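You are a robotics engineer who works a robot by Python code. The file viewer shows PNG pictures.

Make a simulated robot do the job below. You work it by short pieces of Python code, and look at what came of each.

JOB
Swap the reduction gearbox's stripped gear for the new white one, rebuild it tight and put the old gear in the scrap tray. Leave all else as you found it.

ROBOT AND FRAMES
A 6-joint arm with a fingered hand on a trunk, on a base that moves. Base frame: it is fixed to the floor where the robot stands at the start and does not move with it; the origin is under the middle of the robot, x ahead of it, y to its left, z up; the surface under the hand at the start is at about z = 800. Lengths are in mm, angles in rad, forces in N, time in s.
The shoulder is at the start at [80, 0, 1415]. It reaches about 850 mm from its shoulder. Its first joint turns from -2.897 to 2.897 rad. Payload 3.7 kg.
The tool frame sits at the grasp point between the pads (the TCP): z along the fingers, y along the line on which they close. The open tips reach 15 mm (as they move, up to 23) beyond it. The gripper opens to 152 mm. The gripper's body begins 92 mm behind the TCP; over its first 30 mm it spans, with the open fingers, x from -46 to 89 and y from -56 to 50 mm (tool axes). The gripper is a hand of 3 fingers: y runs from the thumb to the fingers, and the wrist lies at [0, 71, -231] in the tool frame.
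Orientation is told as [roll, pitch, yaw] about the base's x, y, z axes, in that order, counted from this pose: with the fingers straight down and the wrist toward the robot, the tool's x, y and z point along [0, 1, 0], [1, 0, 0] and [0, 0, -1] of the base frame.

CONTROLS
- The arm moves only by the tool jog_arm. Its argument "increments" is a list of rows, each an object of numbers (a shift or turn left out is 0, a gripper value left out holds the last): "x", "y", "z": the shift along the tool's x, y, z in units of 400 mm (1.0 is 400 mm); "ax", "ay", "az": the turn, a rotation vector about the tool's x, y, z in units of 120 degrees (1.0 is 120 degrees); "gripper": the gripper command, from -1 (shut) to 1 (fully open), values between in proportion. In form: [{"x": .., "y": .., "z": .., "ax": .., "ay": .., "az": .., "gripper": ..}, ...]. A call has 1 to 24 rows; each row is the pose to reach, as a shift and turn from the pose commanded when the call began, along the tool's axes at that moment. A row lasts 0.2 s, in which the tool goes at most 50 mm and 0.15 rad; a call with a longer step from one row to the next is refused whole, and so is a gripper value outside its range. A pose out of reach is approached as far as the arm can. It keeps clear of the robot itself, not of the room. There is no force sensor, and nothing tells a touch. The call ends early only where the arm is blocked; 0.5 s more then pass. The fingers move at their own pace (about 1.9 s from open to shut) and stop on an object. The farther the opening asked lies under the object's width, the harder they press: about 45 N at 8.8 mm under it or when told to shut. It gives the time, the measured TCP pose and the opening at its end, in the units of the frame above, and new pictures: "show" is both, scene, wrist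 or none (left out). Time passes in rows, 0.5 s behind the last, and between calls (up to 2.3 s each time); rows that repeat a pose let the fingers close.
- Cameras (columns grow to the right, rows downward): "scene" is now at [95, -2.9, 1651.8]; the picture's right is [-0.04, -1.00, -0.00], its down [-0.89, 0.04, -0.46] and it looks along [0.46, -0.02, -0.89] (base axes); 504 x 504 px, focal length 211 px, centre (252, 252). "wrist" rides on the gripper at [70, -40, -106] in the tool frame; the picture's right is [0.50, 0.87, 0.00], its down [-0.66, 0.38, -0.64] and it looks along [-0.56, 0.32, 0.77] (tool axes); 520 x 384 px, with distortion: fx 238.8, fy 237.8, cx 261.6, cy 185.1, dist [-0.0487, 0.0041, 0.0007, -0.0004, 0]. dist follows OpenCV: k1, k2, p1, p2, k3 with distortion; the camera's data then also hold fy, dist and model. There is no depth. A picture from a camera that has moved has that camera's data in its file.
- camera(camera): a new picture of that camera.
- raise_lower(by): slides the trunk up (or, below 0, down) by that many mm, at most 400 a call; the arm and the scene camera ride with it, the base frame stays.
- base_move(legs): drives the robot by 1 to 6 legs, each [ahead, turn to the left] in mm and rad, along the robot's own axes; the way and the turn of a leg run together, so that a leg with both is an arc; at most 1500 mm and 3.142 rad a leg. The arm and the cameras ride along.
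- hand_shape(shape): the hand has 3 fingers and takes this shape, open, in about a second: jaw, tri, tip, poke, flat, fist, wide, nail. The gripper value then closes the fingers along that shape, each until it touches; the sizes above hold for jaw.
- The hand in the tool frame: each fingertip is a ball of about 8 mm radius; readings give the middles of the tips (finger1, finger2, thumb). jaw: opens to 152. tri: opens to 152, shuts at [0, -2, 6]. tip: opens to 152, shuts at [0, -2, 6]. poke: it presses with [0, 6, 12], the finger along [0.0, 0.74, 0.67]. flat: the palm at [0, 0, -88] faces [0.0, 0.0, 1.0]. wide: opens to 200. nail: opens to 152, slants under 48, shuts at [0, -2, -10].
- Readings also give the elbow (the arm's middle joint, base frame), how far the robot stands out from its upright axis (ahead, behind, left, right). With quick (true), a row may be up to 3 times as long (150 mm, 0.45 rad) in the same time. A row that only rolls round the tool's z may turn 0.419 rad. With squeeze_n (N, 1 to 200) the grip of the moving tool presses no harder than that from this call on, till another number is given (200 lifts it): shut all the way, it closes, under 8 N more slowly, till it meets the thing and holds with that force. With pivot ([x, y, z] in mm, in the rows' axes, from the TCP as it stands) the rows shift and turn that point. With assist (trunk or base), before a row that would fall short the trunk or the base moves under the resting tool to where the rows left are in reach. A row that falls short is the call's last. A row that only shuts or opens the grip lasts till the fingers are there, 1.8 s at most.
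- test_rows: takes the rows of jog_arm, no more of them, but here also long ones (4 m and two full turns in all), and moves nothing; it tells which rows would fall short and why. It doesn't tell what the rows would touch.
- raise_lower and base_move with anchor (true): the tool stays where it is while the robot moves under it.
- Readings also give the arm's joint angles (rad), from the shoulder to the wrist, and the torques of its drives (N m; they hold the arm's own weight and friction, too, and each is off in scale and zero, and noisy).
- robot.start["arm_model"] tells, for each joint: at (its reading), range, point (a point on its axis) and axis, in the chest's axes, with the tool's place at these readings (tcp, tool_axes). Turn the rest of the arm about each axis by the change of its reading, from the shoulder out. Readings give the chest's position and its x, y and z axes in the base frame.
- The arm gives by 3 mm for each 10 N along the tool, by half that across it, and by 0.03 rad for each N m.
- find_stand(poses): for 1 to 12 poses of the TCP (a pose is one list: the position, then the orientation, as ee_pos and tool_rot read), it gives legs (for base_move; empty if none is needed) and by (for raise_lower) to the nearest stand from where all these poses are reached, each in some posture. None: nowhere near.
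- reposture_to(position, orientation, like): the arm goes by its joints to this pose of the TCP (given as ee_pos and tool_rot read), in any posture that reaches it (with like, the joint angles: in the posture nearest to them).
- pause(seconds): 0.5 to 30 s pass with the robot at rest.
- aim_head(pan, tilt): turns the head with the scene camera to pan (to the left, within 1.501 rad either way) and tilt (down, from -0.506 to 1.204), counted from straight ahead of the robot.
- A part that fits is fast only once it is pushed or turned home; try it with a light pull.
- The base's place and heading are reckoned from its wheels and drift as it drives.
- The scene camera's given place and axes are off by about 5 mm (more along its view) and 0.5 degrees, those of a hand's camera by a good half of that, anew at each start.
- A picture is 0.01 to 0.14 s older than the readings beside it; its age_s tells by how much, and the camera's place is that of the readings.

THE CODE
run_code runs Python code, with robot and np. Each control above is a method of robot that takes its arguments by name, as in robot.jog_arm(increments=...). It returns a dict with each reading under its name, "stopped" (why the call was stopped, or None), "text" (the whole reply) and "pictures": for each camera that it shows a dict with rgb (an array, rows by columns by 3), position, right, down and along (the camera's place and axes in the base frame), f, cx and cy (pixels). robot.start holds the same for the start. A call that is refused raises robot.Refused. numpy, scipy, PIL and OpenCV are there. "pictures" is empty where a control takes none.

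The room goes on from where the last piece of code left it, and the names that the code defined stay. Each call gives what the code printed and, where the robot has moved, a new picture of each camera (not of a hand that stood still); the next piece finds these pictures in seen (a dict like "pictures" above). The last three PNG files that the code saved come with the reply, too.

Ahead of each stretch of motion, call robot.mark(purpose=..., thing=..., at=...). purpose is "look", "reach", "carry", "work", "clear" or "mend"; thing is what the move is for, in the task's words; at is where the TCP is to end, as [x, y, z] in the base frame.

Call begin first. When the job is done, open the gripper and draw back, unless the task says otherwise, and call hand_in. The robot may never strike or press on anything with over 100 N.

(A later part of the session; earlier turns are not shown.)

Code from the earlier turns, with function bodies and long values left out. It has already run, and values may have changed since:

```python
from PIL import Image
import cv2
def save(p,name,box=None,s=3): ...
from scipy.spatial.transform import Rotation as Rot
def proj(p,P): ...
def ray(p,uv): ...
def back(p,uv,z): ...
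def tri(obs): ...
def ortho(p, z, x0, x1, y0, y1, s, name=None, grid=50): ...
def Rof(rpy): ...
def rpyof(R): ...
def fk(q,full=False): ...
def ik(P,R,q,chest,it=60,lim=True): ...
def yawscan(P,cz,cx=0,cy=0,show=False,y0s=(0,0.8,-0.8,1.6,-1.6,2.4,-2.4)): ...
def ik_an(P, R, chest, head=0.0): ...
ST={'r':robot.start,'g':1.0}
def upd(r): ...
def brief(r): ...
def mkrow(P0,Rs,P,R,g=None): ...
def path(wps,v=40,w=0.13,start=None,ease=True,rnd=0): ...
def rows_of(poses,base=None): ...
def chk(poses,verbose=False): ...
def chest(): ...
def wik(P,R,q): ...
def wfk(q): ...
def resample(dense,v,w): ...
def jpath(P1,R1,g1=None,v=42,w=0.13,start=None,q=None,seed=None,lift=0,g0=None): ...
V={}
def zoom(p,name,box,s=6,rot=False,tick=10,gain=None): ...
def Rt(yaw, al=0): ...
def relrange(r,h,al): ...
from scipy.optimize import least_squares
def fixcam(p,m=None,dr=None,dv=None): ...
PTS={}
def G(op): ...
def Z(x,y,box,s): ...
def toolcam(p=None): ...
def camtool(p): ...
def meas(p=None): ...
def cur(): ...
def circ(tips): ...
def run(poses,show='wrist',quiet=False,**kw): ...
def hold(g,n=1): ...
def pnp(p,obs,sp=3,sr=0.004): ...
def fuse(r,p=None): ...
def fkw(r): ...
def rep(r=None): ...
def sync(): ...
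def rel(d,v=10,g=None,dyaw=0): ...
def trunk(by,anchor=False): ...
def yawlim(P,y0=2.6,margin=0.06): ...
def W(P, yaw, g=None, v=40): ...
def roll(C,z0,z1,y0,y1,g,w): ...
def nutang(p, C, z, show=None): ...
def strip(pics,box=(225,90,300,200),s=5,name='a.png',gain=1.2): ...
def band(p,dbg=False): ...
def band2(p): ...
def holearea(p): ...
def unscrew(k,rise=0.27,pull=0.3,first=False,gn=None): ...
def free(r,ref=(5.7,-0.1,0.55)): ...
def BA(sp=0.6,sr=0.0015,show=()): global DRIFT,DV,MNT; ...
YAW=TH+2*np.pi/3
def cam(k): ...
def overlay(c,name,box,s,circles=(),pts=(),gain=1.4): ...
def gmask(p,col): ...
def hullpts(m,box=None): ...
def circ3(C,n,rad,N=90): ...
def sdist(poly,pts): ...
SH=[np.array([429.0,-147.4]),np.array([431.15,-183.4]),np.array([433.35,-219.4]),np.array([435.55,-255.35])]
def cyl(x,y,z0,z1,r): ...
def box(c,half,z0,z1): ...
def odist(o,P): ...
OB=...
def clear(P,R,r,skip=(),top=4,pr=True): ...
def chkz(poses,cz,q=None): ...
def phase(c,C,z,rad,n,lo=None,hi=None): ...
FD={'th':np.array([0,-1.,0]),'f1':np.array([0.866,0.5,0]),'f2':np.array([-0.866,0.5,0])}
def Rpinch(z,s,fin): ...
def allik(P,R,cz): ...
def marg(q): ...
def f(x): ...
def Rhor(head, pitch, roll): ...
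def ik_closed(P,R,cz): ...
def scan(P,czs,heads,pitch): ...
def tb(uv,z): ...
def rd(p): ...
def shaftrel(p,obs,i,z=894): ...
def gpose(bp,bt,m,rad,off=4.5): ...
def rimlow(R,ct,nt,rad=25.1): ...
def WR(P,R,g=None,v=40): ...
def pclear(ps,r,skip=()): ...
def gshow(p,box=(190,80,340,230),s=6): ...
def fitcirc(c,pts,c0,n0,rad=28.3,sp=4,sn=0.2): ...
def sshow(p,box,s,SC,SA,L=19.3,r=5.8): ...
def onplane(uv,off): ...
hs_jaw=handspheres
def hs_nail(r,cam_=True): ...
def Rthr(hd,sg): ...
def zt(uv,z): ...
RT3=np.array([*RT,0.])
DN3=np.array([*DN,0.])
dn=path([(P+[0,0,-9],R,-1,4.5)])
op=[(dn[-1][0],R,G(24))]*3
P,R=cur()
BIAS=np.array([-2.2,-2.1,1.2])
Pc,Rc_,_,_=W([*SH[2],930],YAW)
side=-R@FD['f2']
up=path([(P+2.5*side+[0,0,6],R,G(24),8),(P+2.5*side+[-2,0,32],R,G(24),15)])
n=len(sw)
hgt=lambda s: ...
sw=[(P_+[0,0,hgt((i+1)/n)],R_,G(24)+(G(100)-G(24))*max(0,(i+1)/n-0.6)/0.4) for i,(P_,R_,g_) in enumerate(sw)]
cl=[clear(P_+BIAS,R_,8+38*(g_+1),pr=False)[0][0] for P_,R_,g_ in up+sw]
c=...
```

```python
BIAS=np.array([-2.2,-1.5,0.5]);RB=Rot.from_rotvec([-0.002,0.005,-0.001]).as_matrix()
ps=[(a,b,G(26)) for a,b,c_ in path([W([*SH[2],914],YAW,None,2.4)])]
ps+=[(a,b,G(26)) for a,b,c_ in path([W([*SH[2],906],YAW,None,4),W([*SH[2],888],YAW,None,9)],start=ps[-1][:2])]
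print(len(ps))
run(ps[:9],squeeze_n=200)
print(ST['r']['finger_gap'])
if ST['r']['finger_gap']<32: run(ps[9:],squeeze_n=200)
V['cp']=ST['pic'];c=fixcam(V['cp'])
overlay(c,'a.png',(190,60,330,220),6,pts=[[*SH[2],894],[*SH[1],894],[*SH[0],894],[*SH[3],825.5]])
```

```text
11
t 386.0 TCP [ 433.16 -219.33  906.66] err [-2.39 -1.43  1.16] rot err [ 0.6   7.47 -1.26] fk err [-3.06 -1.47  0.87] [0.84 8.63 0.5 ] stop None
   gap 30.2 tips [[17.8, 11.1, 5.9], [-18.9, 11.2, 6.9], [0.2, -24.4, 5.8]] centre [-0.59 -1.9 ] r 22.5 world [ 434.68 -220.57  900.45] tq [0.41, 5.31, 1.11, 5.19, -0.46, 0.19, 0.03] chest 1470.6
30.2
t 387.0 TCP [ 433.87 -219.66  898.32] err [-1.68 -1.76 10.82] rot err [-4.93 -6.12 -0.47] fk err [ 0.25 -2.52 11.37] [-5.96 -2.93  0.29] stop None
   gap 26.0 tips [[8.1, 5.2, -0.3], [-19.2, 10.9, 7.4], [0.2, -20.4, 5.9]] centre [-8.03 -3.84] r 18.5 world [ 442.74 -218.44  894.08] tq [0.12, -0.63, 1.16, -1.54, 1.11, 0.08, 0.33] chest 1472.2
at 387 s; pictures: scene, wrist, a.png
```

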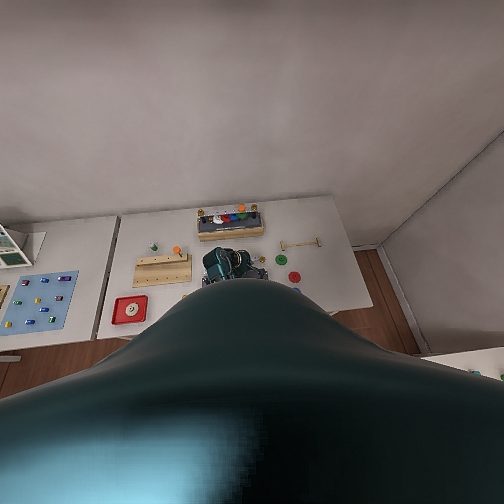

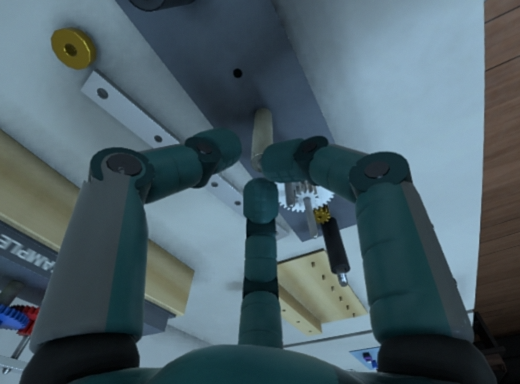

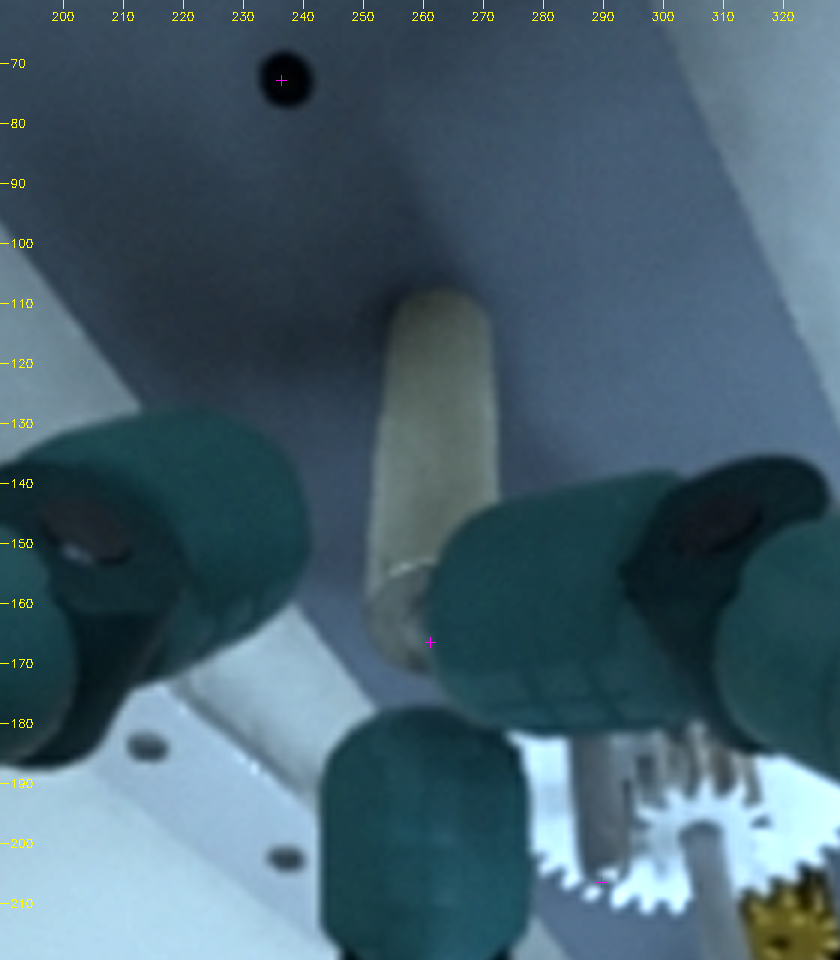

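```python
robot.mark(purpose='mend',thing='spacer sleeve, gripped from above',at=[float(SH[2][0]),float(SH[2][1]),908])
P,R=cur()
run([(P+[0,0,10],R,G(26)),(P+[0,0,20],R,G(30)),(P+[0,0,20],R,G(30))],squeeze_n=200)
V['cq']=ST['pic'];c=fixcam(V['cq'])
overlay(c,'a.png',(190,60,330,220),6,pts=[[*SH[2],894],[*SH[1],894],[*SH[0],894],[*SH[3],825.5]])
```

```text
t 388.1 TCP [ 432.94 -219.59  907.97] err [-2.61 -1.69  0.47] rot err [-6.88  3.17 -0.45] fk err [-2.98 -2.58  1.3 ] [-6.23  2.56  0.16] stop None
   gap 30.4 tips [[21.1, 12.2, 5.6], [-21.0, 12.2, 6.3], [0.3, -23.1, 5.9]] centre [0.05 0.83] r 23.9 world [ 432.45 -218.96  902.03] tq [0.34, 5.66, 1.01, 5.14, -0.49, 0.19, 0.1] chest 1470.9
at 388 s; pictures: scene, wrist, a.png
```

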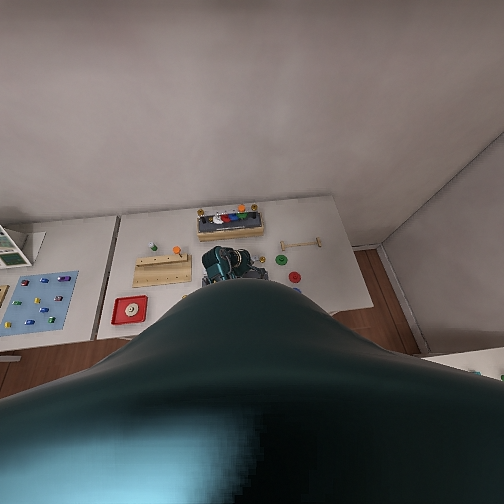

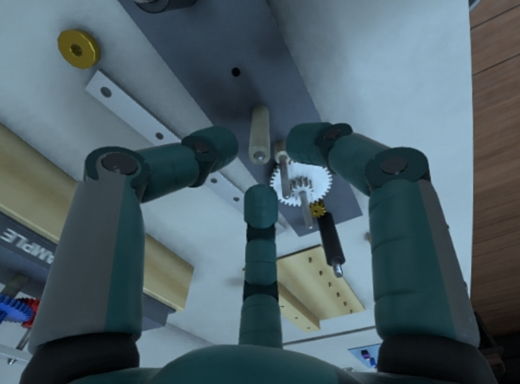

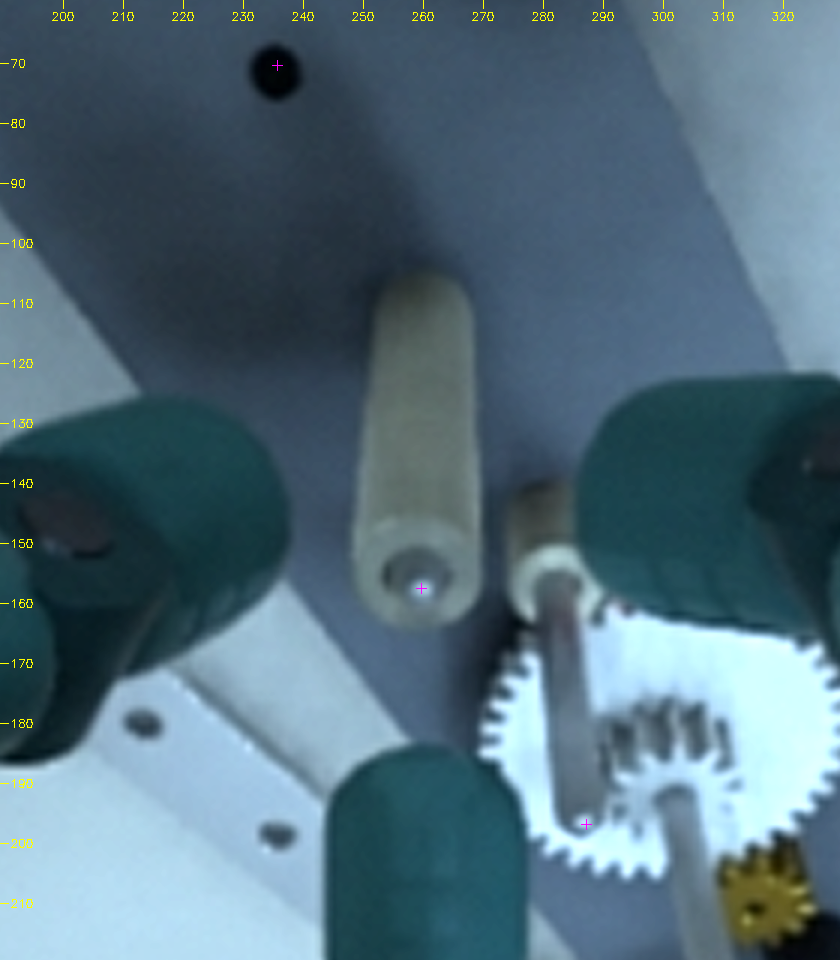

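```python
P,R=cur()
run(path([(P+[0.3,0.2,-20],R,G(30),6)]),squeeze_n=200)
V['cr']=ST['pic'];c=fixcam(V['cr'])
overlay(c,'a.png',(190,60,330,220),6,pts=[[*SH[2],894],[*SH[1],894],[*SH[0],894],[*SH[3],825.5]])
```

```text
t 389.3 TCP [ 433.84 -220.92  888.05] err [-2.01 -3.22  0.55] rot err [-7.41  2.66 -1.04] fk err [-3.01 -2.52  1.32] [-5.22  2.27 -1.14] stop None
   gap 30.4 tips [[20.6, 12.2, 6.4], [-21.0, 12.2, 6.3], [0.3, -23.1, 5.9]] centre [-0.2   0.67] r 23.8 world [ 433.65 -220.28  881.84] tq [0.25, 5.45, 1.27, 5.06, -0.55, 0.27, 0.1] chest 1471.0
at 389 s; pictures: scene, wrist, a.png
```

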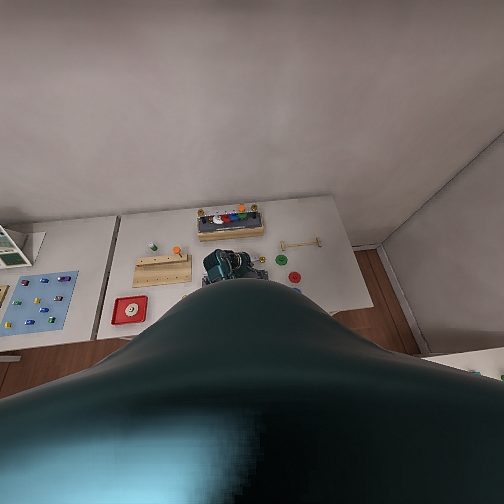

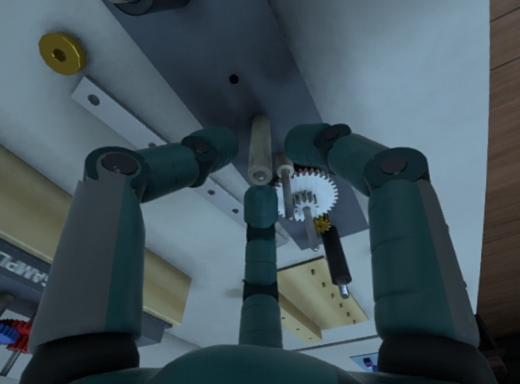

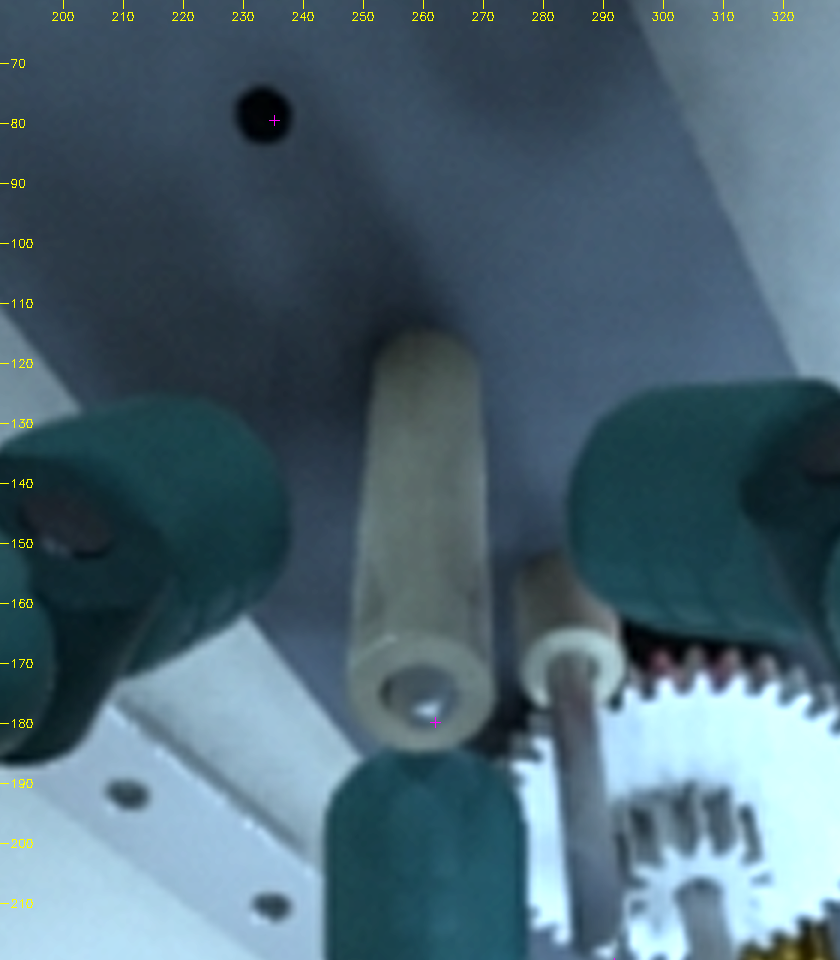

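```python
run(hold(-1,4),squeeze_n=9)
V['cs']=ST['pic']
run(rel([0,0,12],v=6),squeeze_n=9)
V['ct']=ST['pic']
Image.fromarray(np.hstack([zoom(V[k],None,(220,90,300,200),8,gain=1.4) for k in ['cs','ct']])).save('a.png')
```

```text
t 391.2 TCP [ 433.87 -220.88  887.88] err [-1.98 -3.18  0.38] rot err [-7.46  2.87 -1.08] fk err [-3.47 -2.66  0.76] [-5.83  4.18 -1.13] stop None
   gap 10.9 tips [[9.5, 4.0, 5.8], [-11.3, 5.9, 4.9], [0.6, -13.0, 4.8]] centre [-1.45 -1.1 ] r 12.1 world [ 435.69 -221.02  882.72] tq [0.52, 5.77, 0.98, 5.2, -0.5, 0.19, 0.08] chest 1471.0
t 392.0 TCP [ 433.36 -219.71  900.05] err [-2.49 -2.01  0.55] rot err [-7.02  3.09 -0.54] fk err [-2.82 -2.86  1.3 ] [-7.22  2.68  0.15] stop None
   gap 11.0 tips [[9.5, 4.0, 5.8], [-11.3, 5.9, 4.9], [0.6, -13.0, 4.8]] centre [-1.45 -1.1 ] r 12.1 world [ 435.19 -219.85  894.89] tq [0.76, 6.18, 1.03, 5.39, -0.46, 0.17, 0.02] chest 1471.0
at 392 s; pictures: scene, wrist, a.png
```

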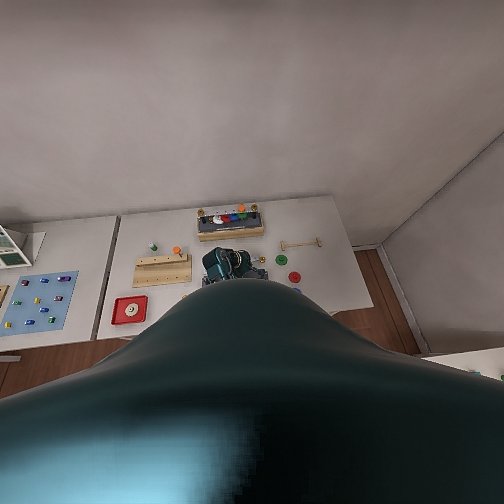

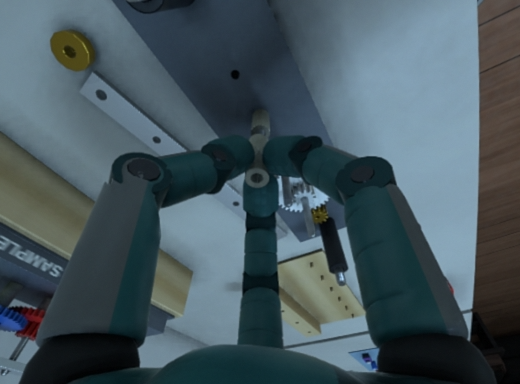

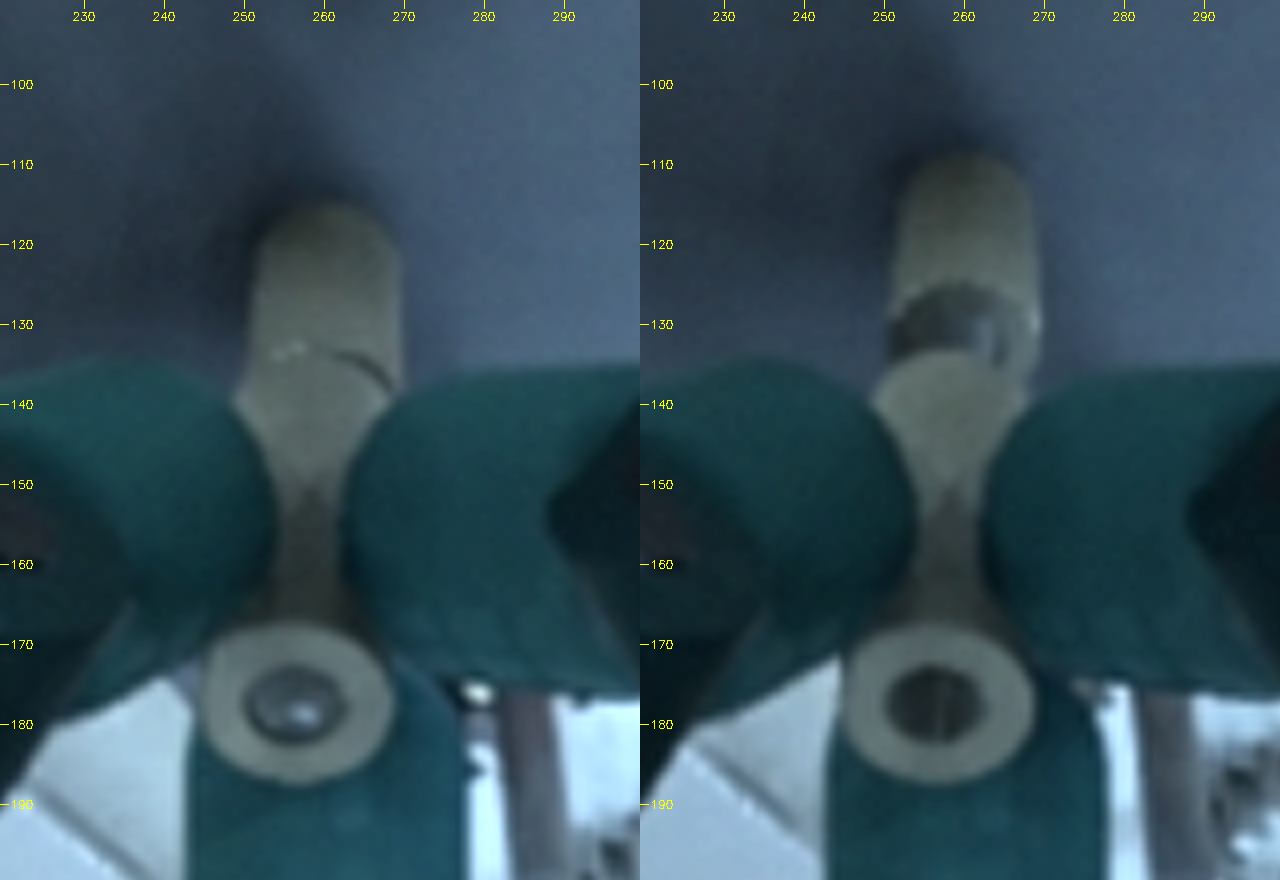

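```python
robot.mark(purpose='mend',thing='spacer sleeve, back over its hole',at=[float(SH[3][0]),float(SH[3][1]),860])
P,R=cur();BIAS=np.array([-2.6,-2.2,0.7])
off=R@(-1.3*RT3+0.5*DN3)
T4=np.array([*SH[3],0.])-off-BIAS
ps=path([(P+[0,0,30],R,-1,15),(P+[0.3,-5,36],R,-1,15),(np.array([T4[0],T4[1]+6,P[2]+35]),R,-1,15),(np.array([T4[0],T4[1],P[2]+22]),R,-1,15),(np.array([T4[0],T4[1],868.]),R,-1,18)])
print(len(ps),chk(ps),pclear(ps[3:],12,('sleeve',)))
run(ps,squeeze_n=9)
V['cu']=ST['pic'];c=fixcam(V['cu'])
overlay(c,'a.png',(220,100,320,230),7,pts=[[*SH[2],894],[*SH[1],894],[*SH[3],825.5]],circles=[(*SH[3],825.5,3),(*SH[3],825.5,6.4)])
```

```text
9 ([], np.float64(0.07), array([-0.2 , -0.01,  0.  ,  1.59, -0.66, -1.33, -1.88])) (5, (2.7, 'sh3', 'f21.0.2'))
t 394.3 TCP [ 434.48 -254.96  868.48] err [-2.29 -1.94  0.48] rot err [-6.99  4.   -0.71] fk err [-2.54 -2.17  1.61] [-6.35  3.2   0.59] stop None
   gap 11.0 tips [[9.5, 4.0, 5.8], [-11.3, 5.9, 4.9], [0.6, -13.0, 4.8]] centre [-1.45 -1.1 ] r 12.1 world [ 436.3  -255.1   863.31] tq [0.57, 4.52, 0.7, 5.48, -0.55, 0.19, 0.09] chest 1471.0
at 394 s; pictures: scene, wrist, a.png
```

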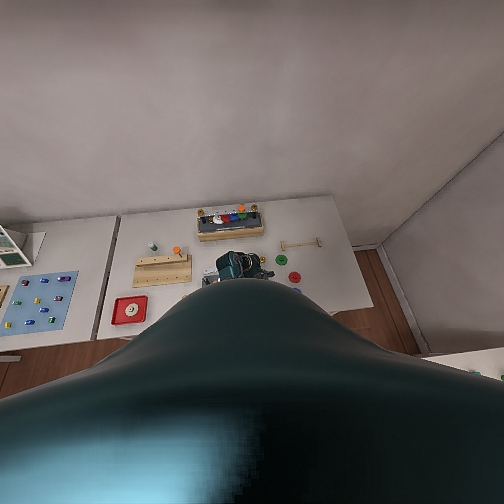

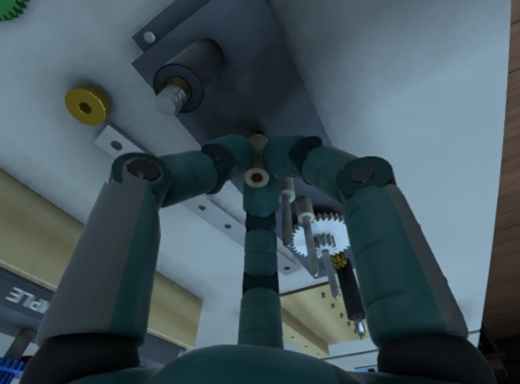

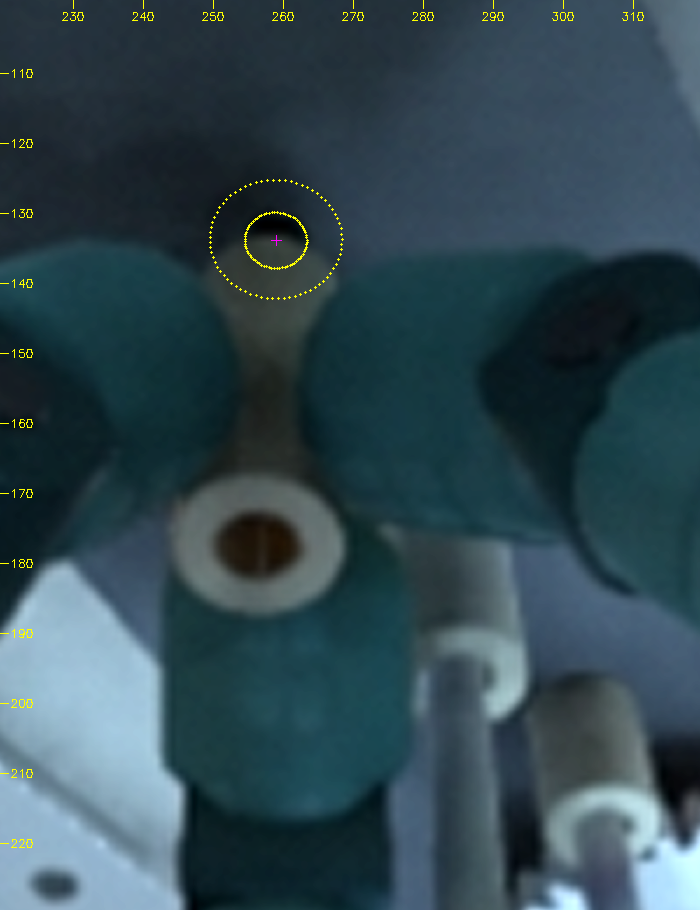

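```python
def avgpic(n=4):
    ps=[robot.camera(camera='wrist')['pictures']['wrist'] for _ in range(n)]
    q=dict(ST['pic']);q['rgb']=np.mean([p['rgb'].astype(float) for p in ps],0).astype(np.uint8);return q
q=avgpic();V['cu2']=q
a=zoom(q,None,(243,122,275,148),24,gain=3.0,tick=5)
b=zoom(q,None,(270,225,350,310),7.34,gain=1.6)
Image.fromarray(a).save('a.png');Image.fromarray(b).save('b.png')
Pn,Rn=camtool(q)
print('hole tool',Rn.T@(np.array([*SH[3],825.5])-Pn),rd(Rn.T@(np.array([*SH[3],825.5])-Pn)))
for z in (34,35):print('sleeve near edge',z,rd(tb((258.2,133.3),z)))
for z in (-3,-4):print('sleeve top',z,rd(tb((256.5,177.3),z)))
print(proj(fixcam(q),[[*SH[i],894] for i in range(3)]+[[*PTS['studR']],[*PTS['studL']]]))
```

```text
hole tool [-0.77 -0.72 42.97] [-1.    0.31]
sleeve near edge 34 [-1.34 -4.86]
sleeve near edge 35 [-1.35 -4.33]
sleeve top -3 [-1.87  1.74]
sleeve top -4 [-1.84  0.96]
[[334.38 297.6 ]
 [315.88 275.38]
 [291.15 245.79]
 [166.3  106.63]
 [360.82 332.1 ]]
at 394 s; pictures: a.png, b.png
```

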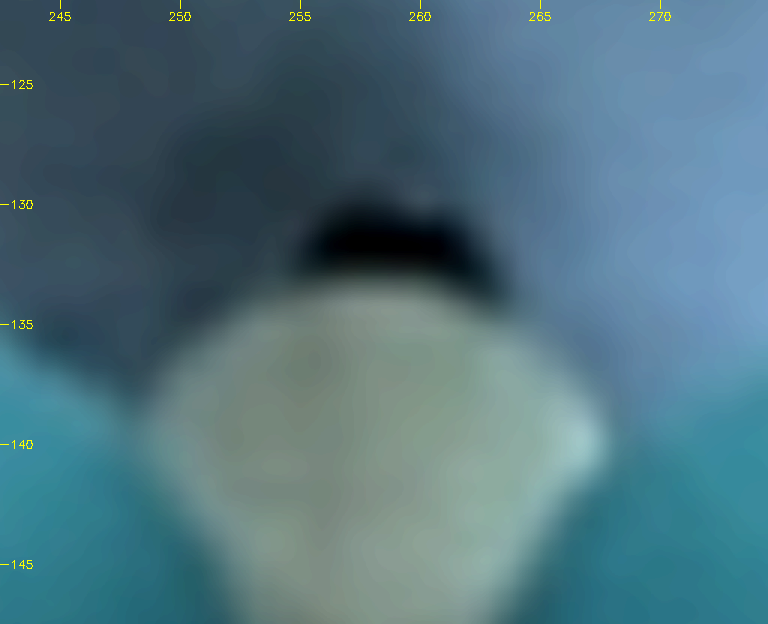

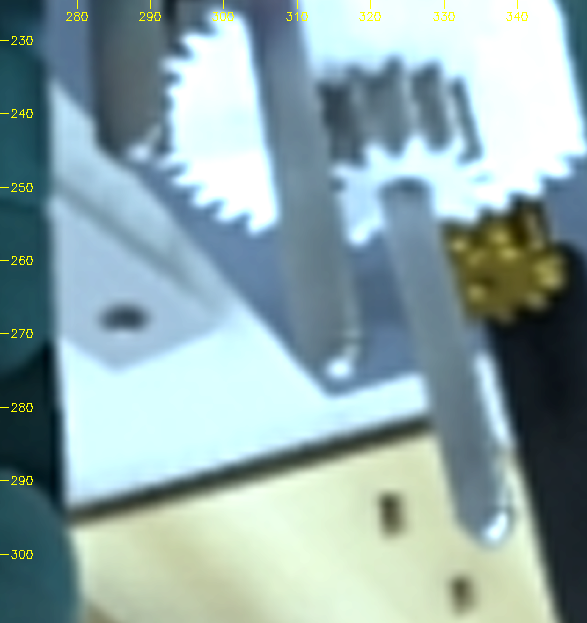

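```python
P,R=cur();d=R@(0.25*RT3-1.6*DN3);d[2]=0
run(path([(P+d+[0,0,-5],R,-1,3),(P+d+[0,0,-9.2],R,-1,1.5)]),squeeze_n=9)
V['cv']=avgpic();c=fixcam(V['cv'])
overlay(c,'a.png',(220,100,320,230),7,pts=[[*SH[2],894],[*SH[1],894],[*SH[3],825.5]],circles=[(*SH[3],825.5,6.5)],gain=2)
```

```text
t 395.8 TCP [ 433.59 -256.08  860.07] err [-2.24 -1.74  1.27] rot err [-6.56  3.58 -1.03] fk err [-2.66 -2.96  1.74] [-8.42  4.03  1.09] stop None
   gap 11.4 tips [[9.0, 5.3, 5.2], [-11.3, 5.9, 4.9], [0.6, -13.0, 4.8]] centre [-1.35 -1.03] r 12.1 world [ 435.29 -256.22  855.11] tq [0.42, 5.72, 1.28, 5.26, -0.46, 0.14, 0.07] chest 1471.0
at 396 s; pictures: scene, wrist, a.png
```

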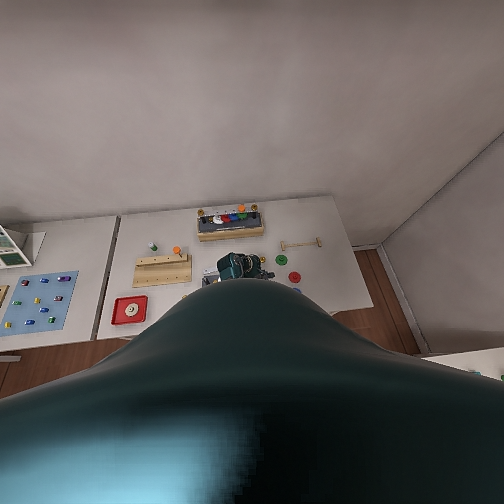

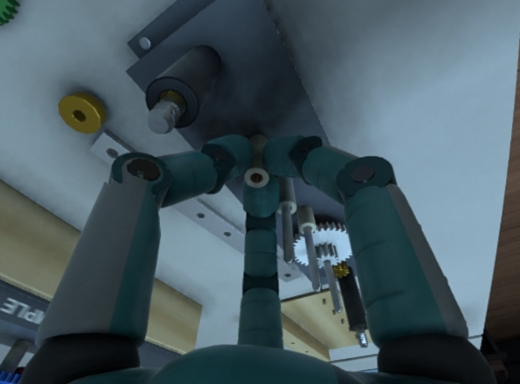

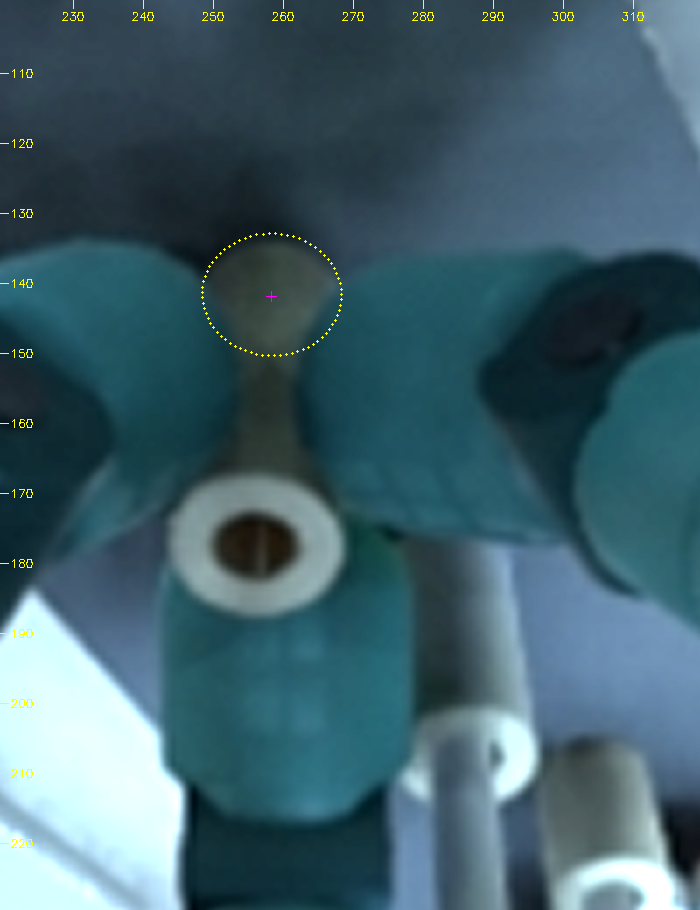

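```python
def track(pa,pb,feats,win=17):
    ca=fixcam(pa);cb=fixcam(pb)
    def g(p):
        a=cv2.cvtColor(np.ascontiguousarray(p['rgb']),cv2.COLOR_RGB2GRAY).astype(np.float32);a=np.log(a+8);m=cv2.GaussianBlur(a,(0,0),8);return np.clip((a-m)*110+128,0,255).astype(np.uint8)
    X=np.array([back(ca,uv,z) for uv,z in feats]);u0=np.array([uv for uv,z in feats],np.float32);u1=proj(cb,X).astype(np.float32)
    u2,stt,er=cv2.calcOpticalFlowPyrLK(g(pa),g(pb),u0.reshape(-1,1,2),u1.reshape(-1,1,2).copy(),winSize=(win,win),maxLevel=0,flags=cv2.OPTFLOW_USE_INITIAL_FLOW,criteria=(3,60,0.002))
    U=u2.reshape(-1,2)
    f=lambda d:np.r_[((proj(fixcam(pb,dv=d),X)-U)/0.3).ravel(),d/([2]*3+[0.003]*3)]
    s=least_squares(f,np.zeros(6),x_scale=[1,1,1,.003,.003,.003],loss='soft_l1');d=s.x
    P,R=camtool(pb);Rd=Rot.from_rotvec(d[3:]).as_matrix();Pn=pb['position']+d[:3]+Rd@(P-pb['position'])
    return Pn,Rd@R,fixcam(pb,dv=d),np.round(s.fun[:-6].reshape(-1,2)*0.3,1)
fe=[((149.5,37.5),804.5),((133,65),825.5),((85.5,107),812.5),((116.5,145.5),805.7),((203,208),805.7),((227,226),805.7),((286.5,268),805.7),((166,106),899),((306,216),843.5),((287,195),853.5),((338,263),842),((361,331),899),((323,295),809)]
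Pn,Rn,cb,res=track(V['cu2'],V['cv'],fe);print(Pn,camtool(V['cv'])[0],res.tolist())
H4=back(fixcam(V['cu2']),(258.7,133.9),825.5);print(H4)
q=Rn.T@(H4-Pn);print(q,rd(q),'sleeve near edge',rd(tb((258.2,133.3),q[2])))
Image.fromarray(np.hstack([zoom(V[k],None,(243,122,275,148),20,gain=3.0,tick=5) for k in('cu2','cv')])).save('a.png')
```

```text
[ 433.64 -256.34  859.88] [ 433.59 -256.08  860.07] [[-0.3, -0.4], [-0.2, -0.3], [0.1, -0.2], [0.5, 0.4], [0.2, 0.3], [-0.3, -0.0], [-0.1, 0.2], [0.3, 1.8], [-0.4, -0.4], [-0.2, -0.9], [-0.1, -0.4], [0.1, 1.2], [0.4, 0.2]]
[ 435.71 -255.41  825.5 ]
[-2.33 -0.11 34.37] [-1.26  1.96] sleeve near edge [-1.34 -4.66]
at 396 s; pictures: a.png
```

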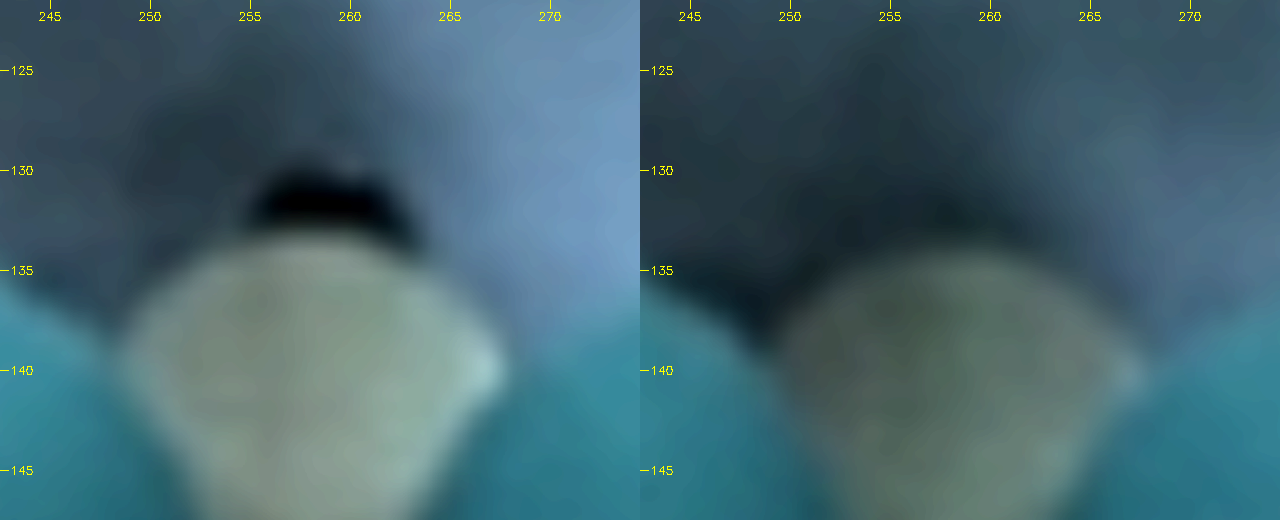

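```python
robot.mark(purpose='clear',thing='spacer sleeve',at=[434,-256,915])
P,R=cur()
run([(P+[0,0,-0.3],R,-1)],squeeze_n=3,quiet=True,show='none')
run(hold(G(25),4),squeeze_n=3)
V['cw']=avgpic();c=fixcam(V['cw'])
overlay(c,'a.png',(220,110,300,200),10,circles=[(*SH[3],825.5,6.5),(*SH[3],863.3,6.5)],gain=2)
```

```text
t 398.2 TCP [ 433.54 -256.08  860.17] err [-2.29 -1.74  1.67] rot err [-6.53  3.63 -1.13] fk err [-2.13 -2.86  2.61] [-8.04  2.07  1.08] stop None
   gap 24.8 tips [[18.0, 9.8, 5.8], [-16.8, 10.6, 6.2], [1.2, -20.0, 5.8]] centre [0.37 0.1 ] r 20.1 world [ 433.18 -256.23  854.24] tq [0.74, 5.38, 1.0, 5.15, -0.47, 0.18, 0.06] chest 1471.0
at 398 s; pictures: scene, wrist, a.png
```

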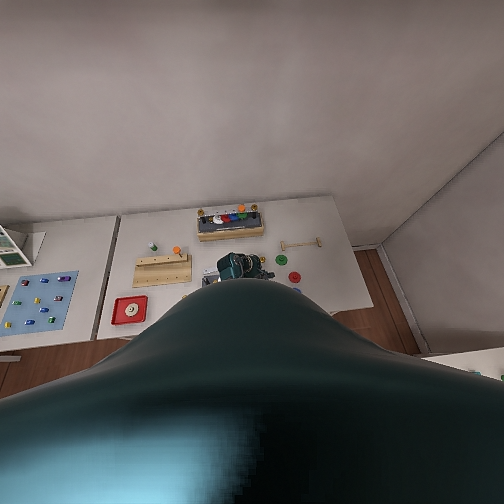

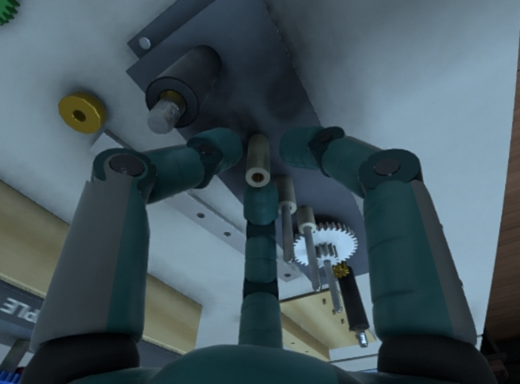

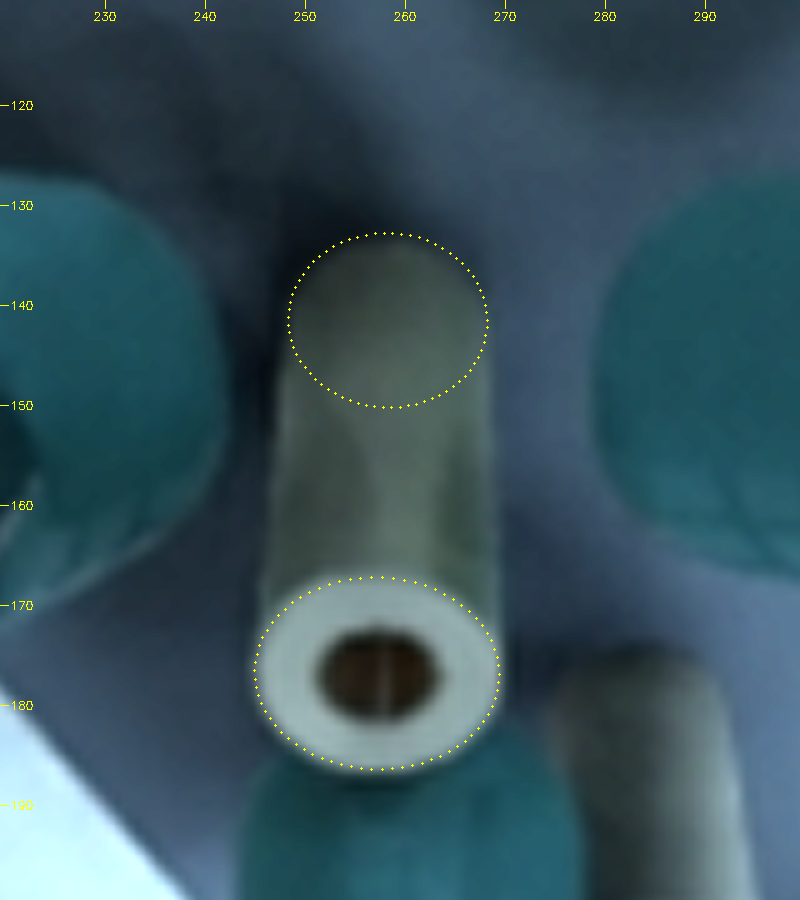

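```python
OB['sleeve']=('c',*SH[3],825,863.5,6.5)
P,R=cur();BIAS=np.array([-2.3,-2.0,0.9]);RB=Rot.from_rotvec([-0.006,0.0035,-0.001]).as_matrix()
def spline(wps,v=40,w=0.13,start=None,vs=None):
    # smooth path through waypoints (P,R,g); vs: speed at each waypoint incl. start
    from scipy.interpolate import PchipInterpolator
    from scipy.spatial.transform import Slerp
    P0,R0=start if start else cur();Ps=np.array([P0]+[w_[0] for w_ in wps]);Rs=Rot.from_matrix([R0]+[w_[1] for w_ in wps]);gs=[ST['g']]
    for w_ in wps:gs.append(gs[-1] if w_[2] is None else w_[2])
    s=np.r_[0,np.cumsum(np.maximum(np.linalg.norm(np.diff(Ps,axis=0),axis=1),1e-3))];f=PchipInterpolator(s,Ps);sl=Slerp(s,Rs)
    vs=[wps[0][3]]+[w_[3] for w_ in wps] if vs is None else vs
    t=np.linspace(0,s[-1],600);Pd=f(t);Rd=sl(t);vv=np.interp(t,s,vs)
    dt=np.maximum(np.linalg.norm(np.diff(Pd,axis=0),axis=1)/vv[1:],(Rd[:-1].inv()*Rd[1:]).magnitude()/w);T=np.r_[0,np.cumsum(dt)];n=max(1,int(np.ceil(T[-1])))
    tt=np.interp(np.arange(1,n+1)*T[-1]/n,T,t);tt[-1]=s[-1]
    return [(f(x),sl(x).as_matrix(),float(np.interp(x,s,gs))) for x in tt]
up=path([(P+R@(1.2*DN3)*[1,1,0]+[0,0,22],R,G(25),8)])
go=spline([(P+[0,0,52],R,G(25),22),W([437,-300,930],YAW,G(30),40),W([443,-420,905],YAW,G(30),45),W([444.5,-462,850],YAW,G(30),20)],start=up[-1][:2])
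print(len(go),chk(up+go),pclear(go,23))
if not chk(up+go)[0] and pclear(go,23)[1][0]>3:
    run(up,squeeze_n=15,quiet=True,show='none')
    robot.mark(purpose='reach',thing='red gear',at=[444.5,-462,823])
    run(go,squeeze_n=15)
    V['cx']=ST['pic'];c=fixcam(V['cx'])
    overlay(c,'a.png',(200,80,320,190),8,circles=[(444.5,-462,807,28.3),(444.5,-462,820.5,3.3)],gain=1.6)
```

```text
9 ([], np.float64(0.13), array([ 0.46,  0.12,  0.  ,  1.36, -0.41, -0.9 , -2.46])) (0, (6.0, 'sh3', 'f20.0.1'))
t 401.6 TCP [ 443.93 -462.42  850.53] err [-2.87 -2.42  1.43] rot err [-2.19  2.   -1.79] fk err [-3.2  -3.2   2.69] [-4.67  2.79  0.57] stop None
   gap 29.9 tips [[20.7, 10.7, 6.2], [-19.9, 12.3, 6.1], [0.5, -23.2, 6.0]] centre [-0.05  0.1 ] r 23.3 world [ 443.93 -462.29  844.43] tq [-0.32, 7.14, 1.18, 5.42, -0.32, 0.58, 0.1] chest 1471.0
at 402 s; pictures: scene, wrist, a.png
```

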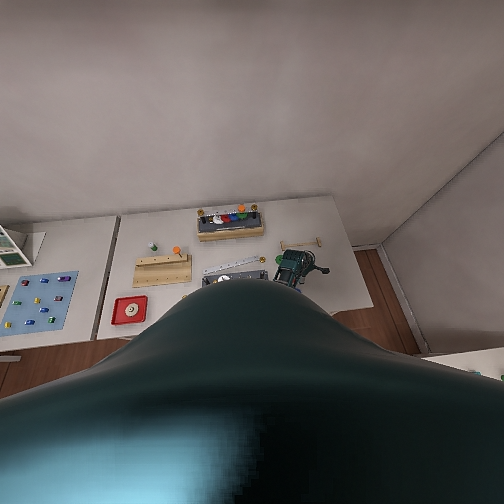

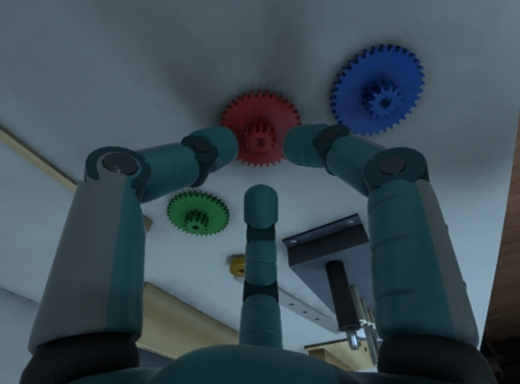

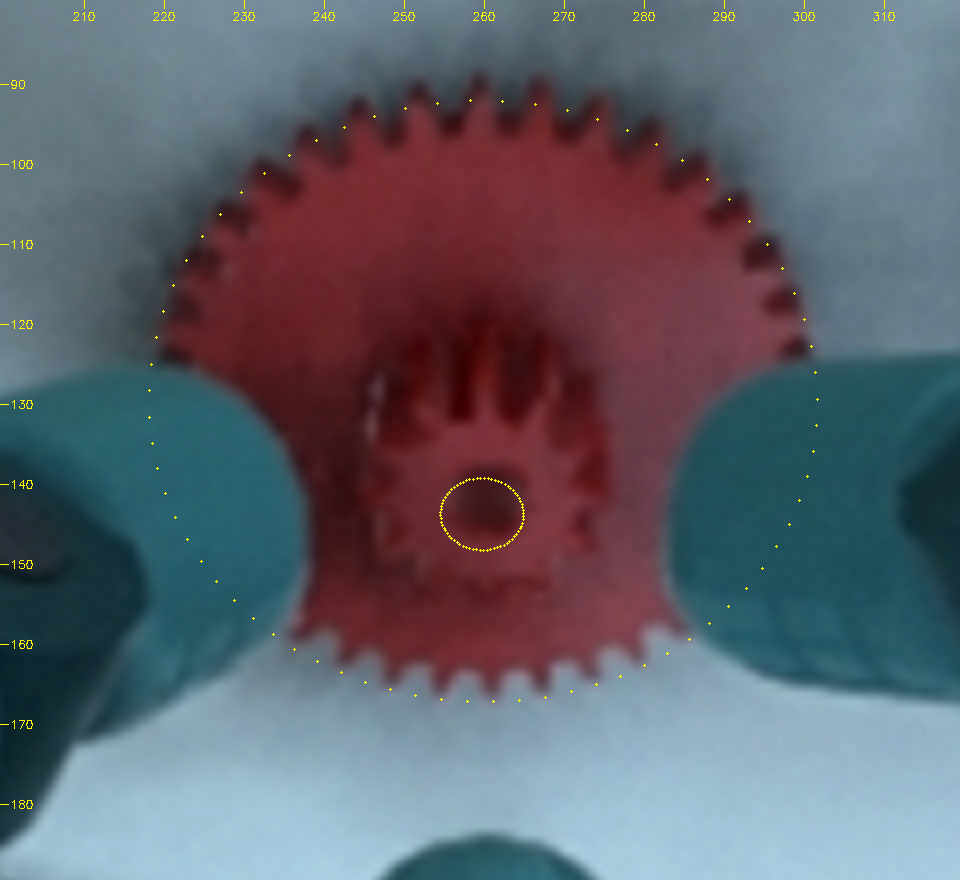

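```python
Pn,Rn=camtool(V['cx'])
Rc0=back(c,(260.3,142.4),820.5);print('red',Rc0)
Image.fromarray(np.hstack([zoom(c,None,(355,75,410,125),10,gain=1.8),zoom(c,None,(170,195,225,245),10,gain=1.8)])).save('b.png')
P,R=cur();d=Rc0-Pn;d[2]=0
run(path([(P+d+[0,0,-18],R,G(30),10),(P+d+[0,0,-28],R,G(30),5)]),squeeze_n=15)
V['cy']=ST['pic']
run(hold(-1,3),squeeze_n=15)
V['cz']=ST['pic']
Image.fromarray(np.hstack([zoom(V[k],None,(210,90,310,200),7,gain=1.8) for k in ['cy','cz']])).save('a.png')
```

```text
red [ 443.75 -462.78  820.5 ]
t 402.8 TCP [ 444.71 -463.    822.93] err [-1.91 -2.64  1.83] rot err [-2.56  2.37 -1.34] fk err [-2.72 -2.73  2.6 ] [-4.56  1.08  1.1 ] stop None
   gap 29.9 tips [[20.7, 10.7, 6.2], [-19.9, 12.3, 6.1], [0.5, -23.2, 6.0]] centre [-0.05  0.1 ] r 23.3 world [ 444.7  -462.87  816.83] tq [0.25, 7.11, 1.16, 5.75, -0.22, 0.4, 0.03] chest 1471.0
t 404.3 TCP [ 444.37 -462.8   822.82] err [-2.25 -2.44  1.72] rot err [-2.61  2.62 -1.18] fk err [-3.87 -2.14  1.81] [-3.64  2.86  1.11] stop None
   gap 13.4 tips [[11.1, 6.7, 6.2], [-14.0, 7.6, 4.7], [0.0, -12.5, 4.4]] centre [-1.66  1.27] r 13.9 world [ 445.06 -460.8   817.73] tq [0.64, 8.15, 1.22, 5.14, -0.23, 0.42, 0.05] chest 1471.0
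at 404 s; pictures: scene, wrist, b.png, a.png
```

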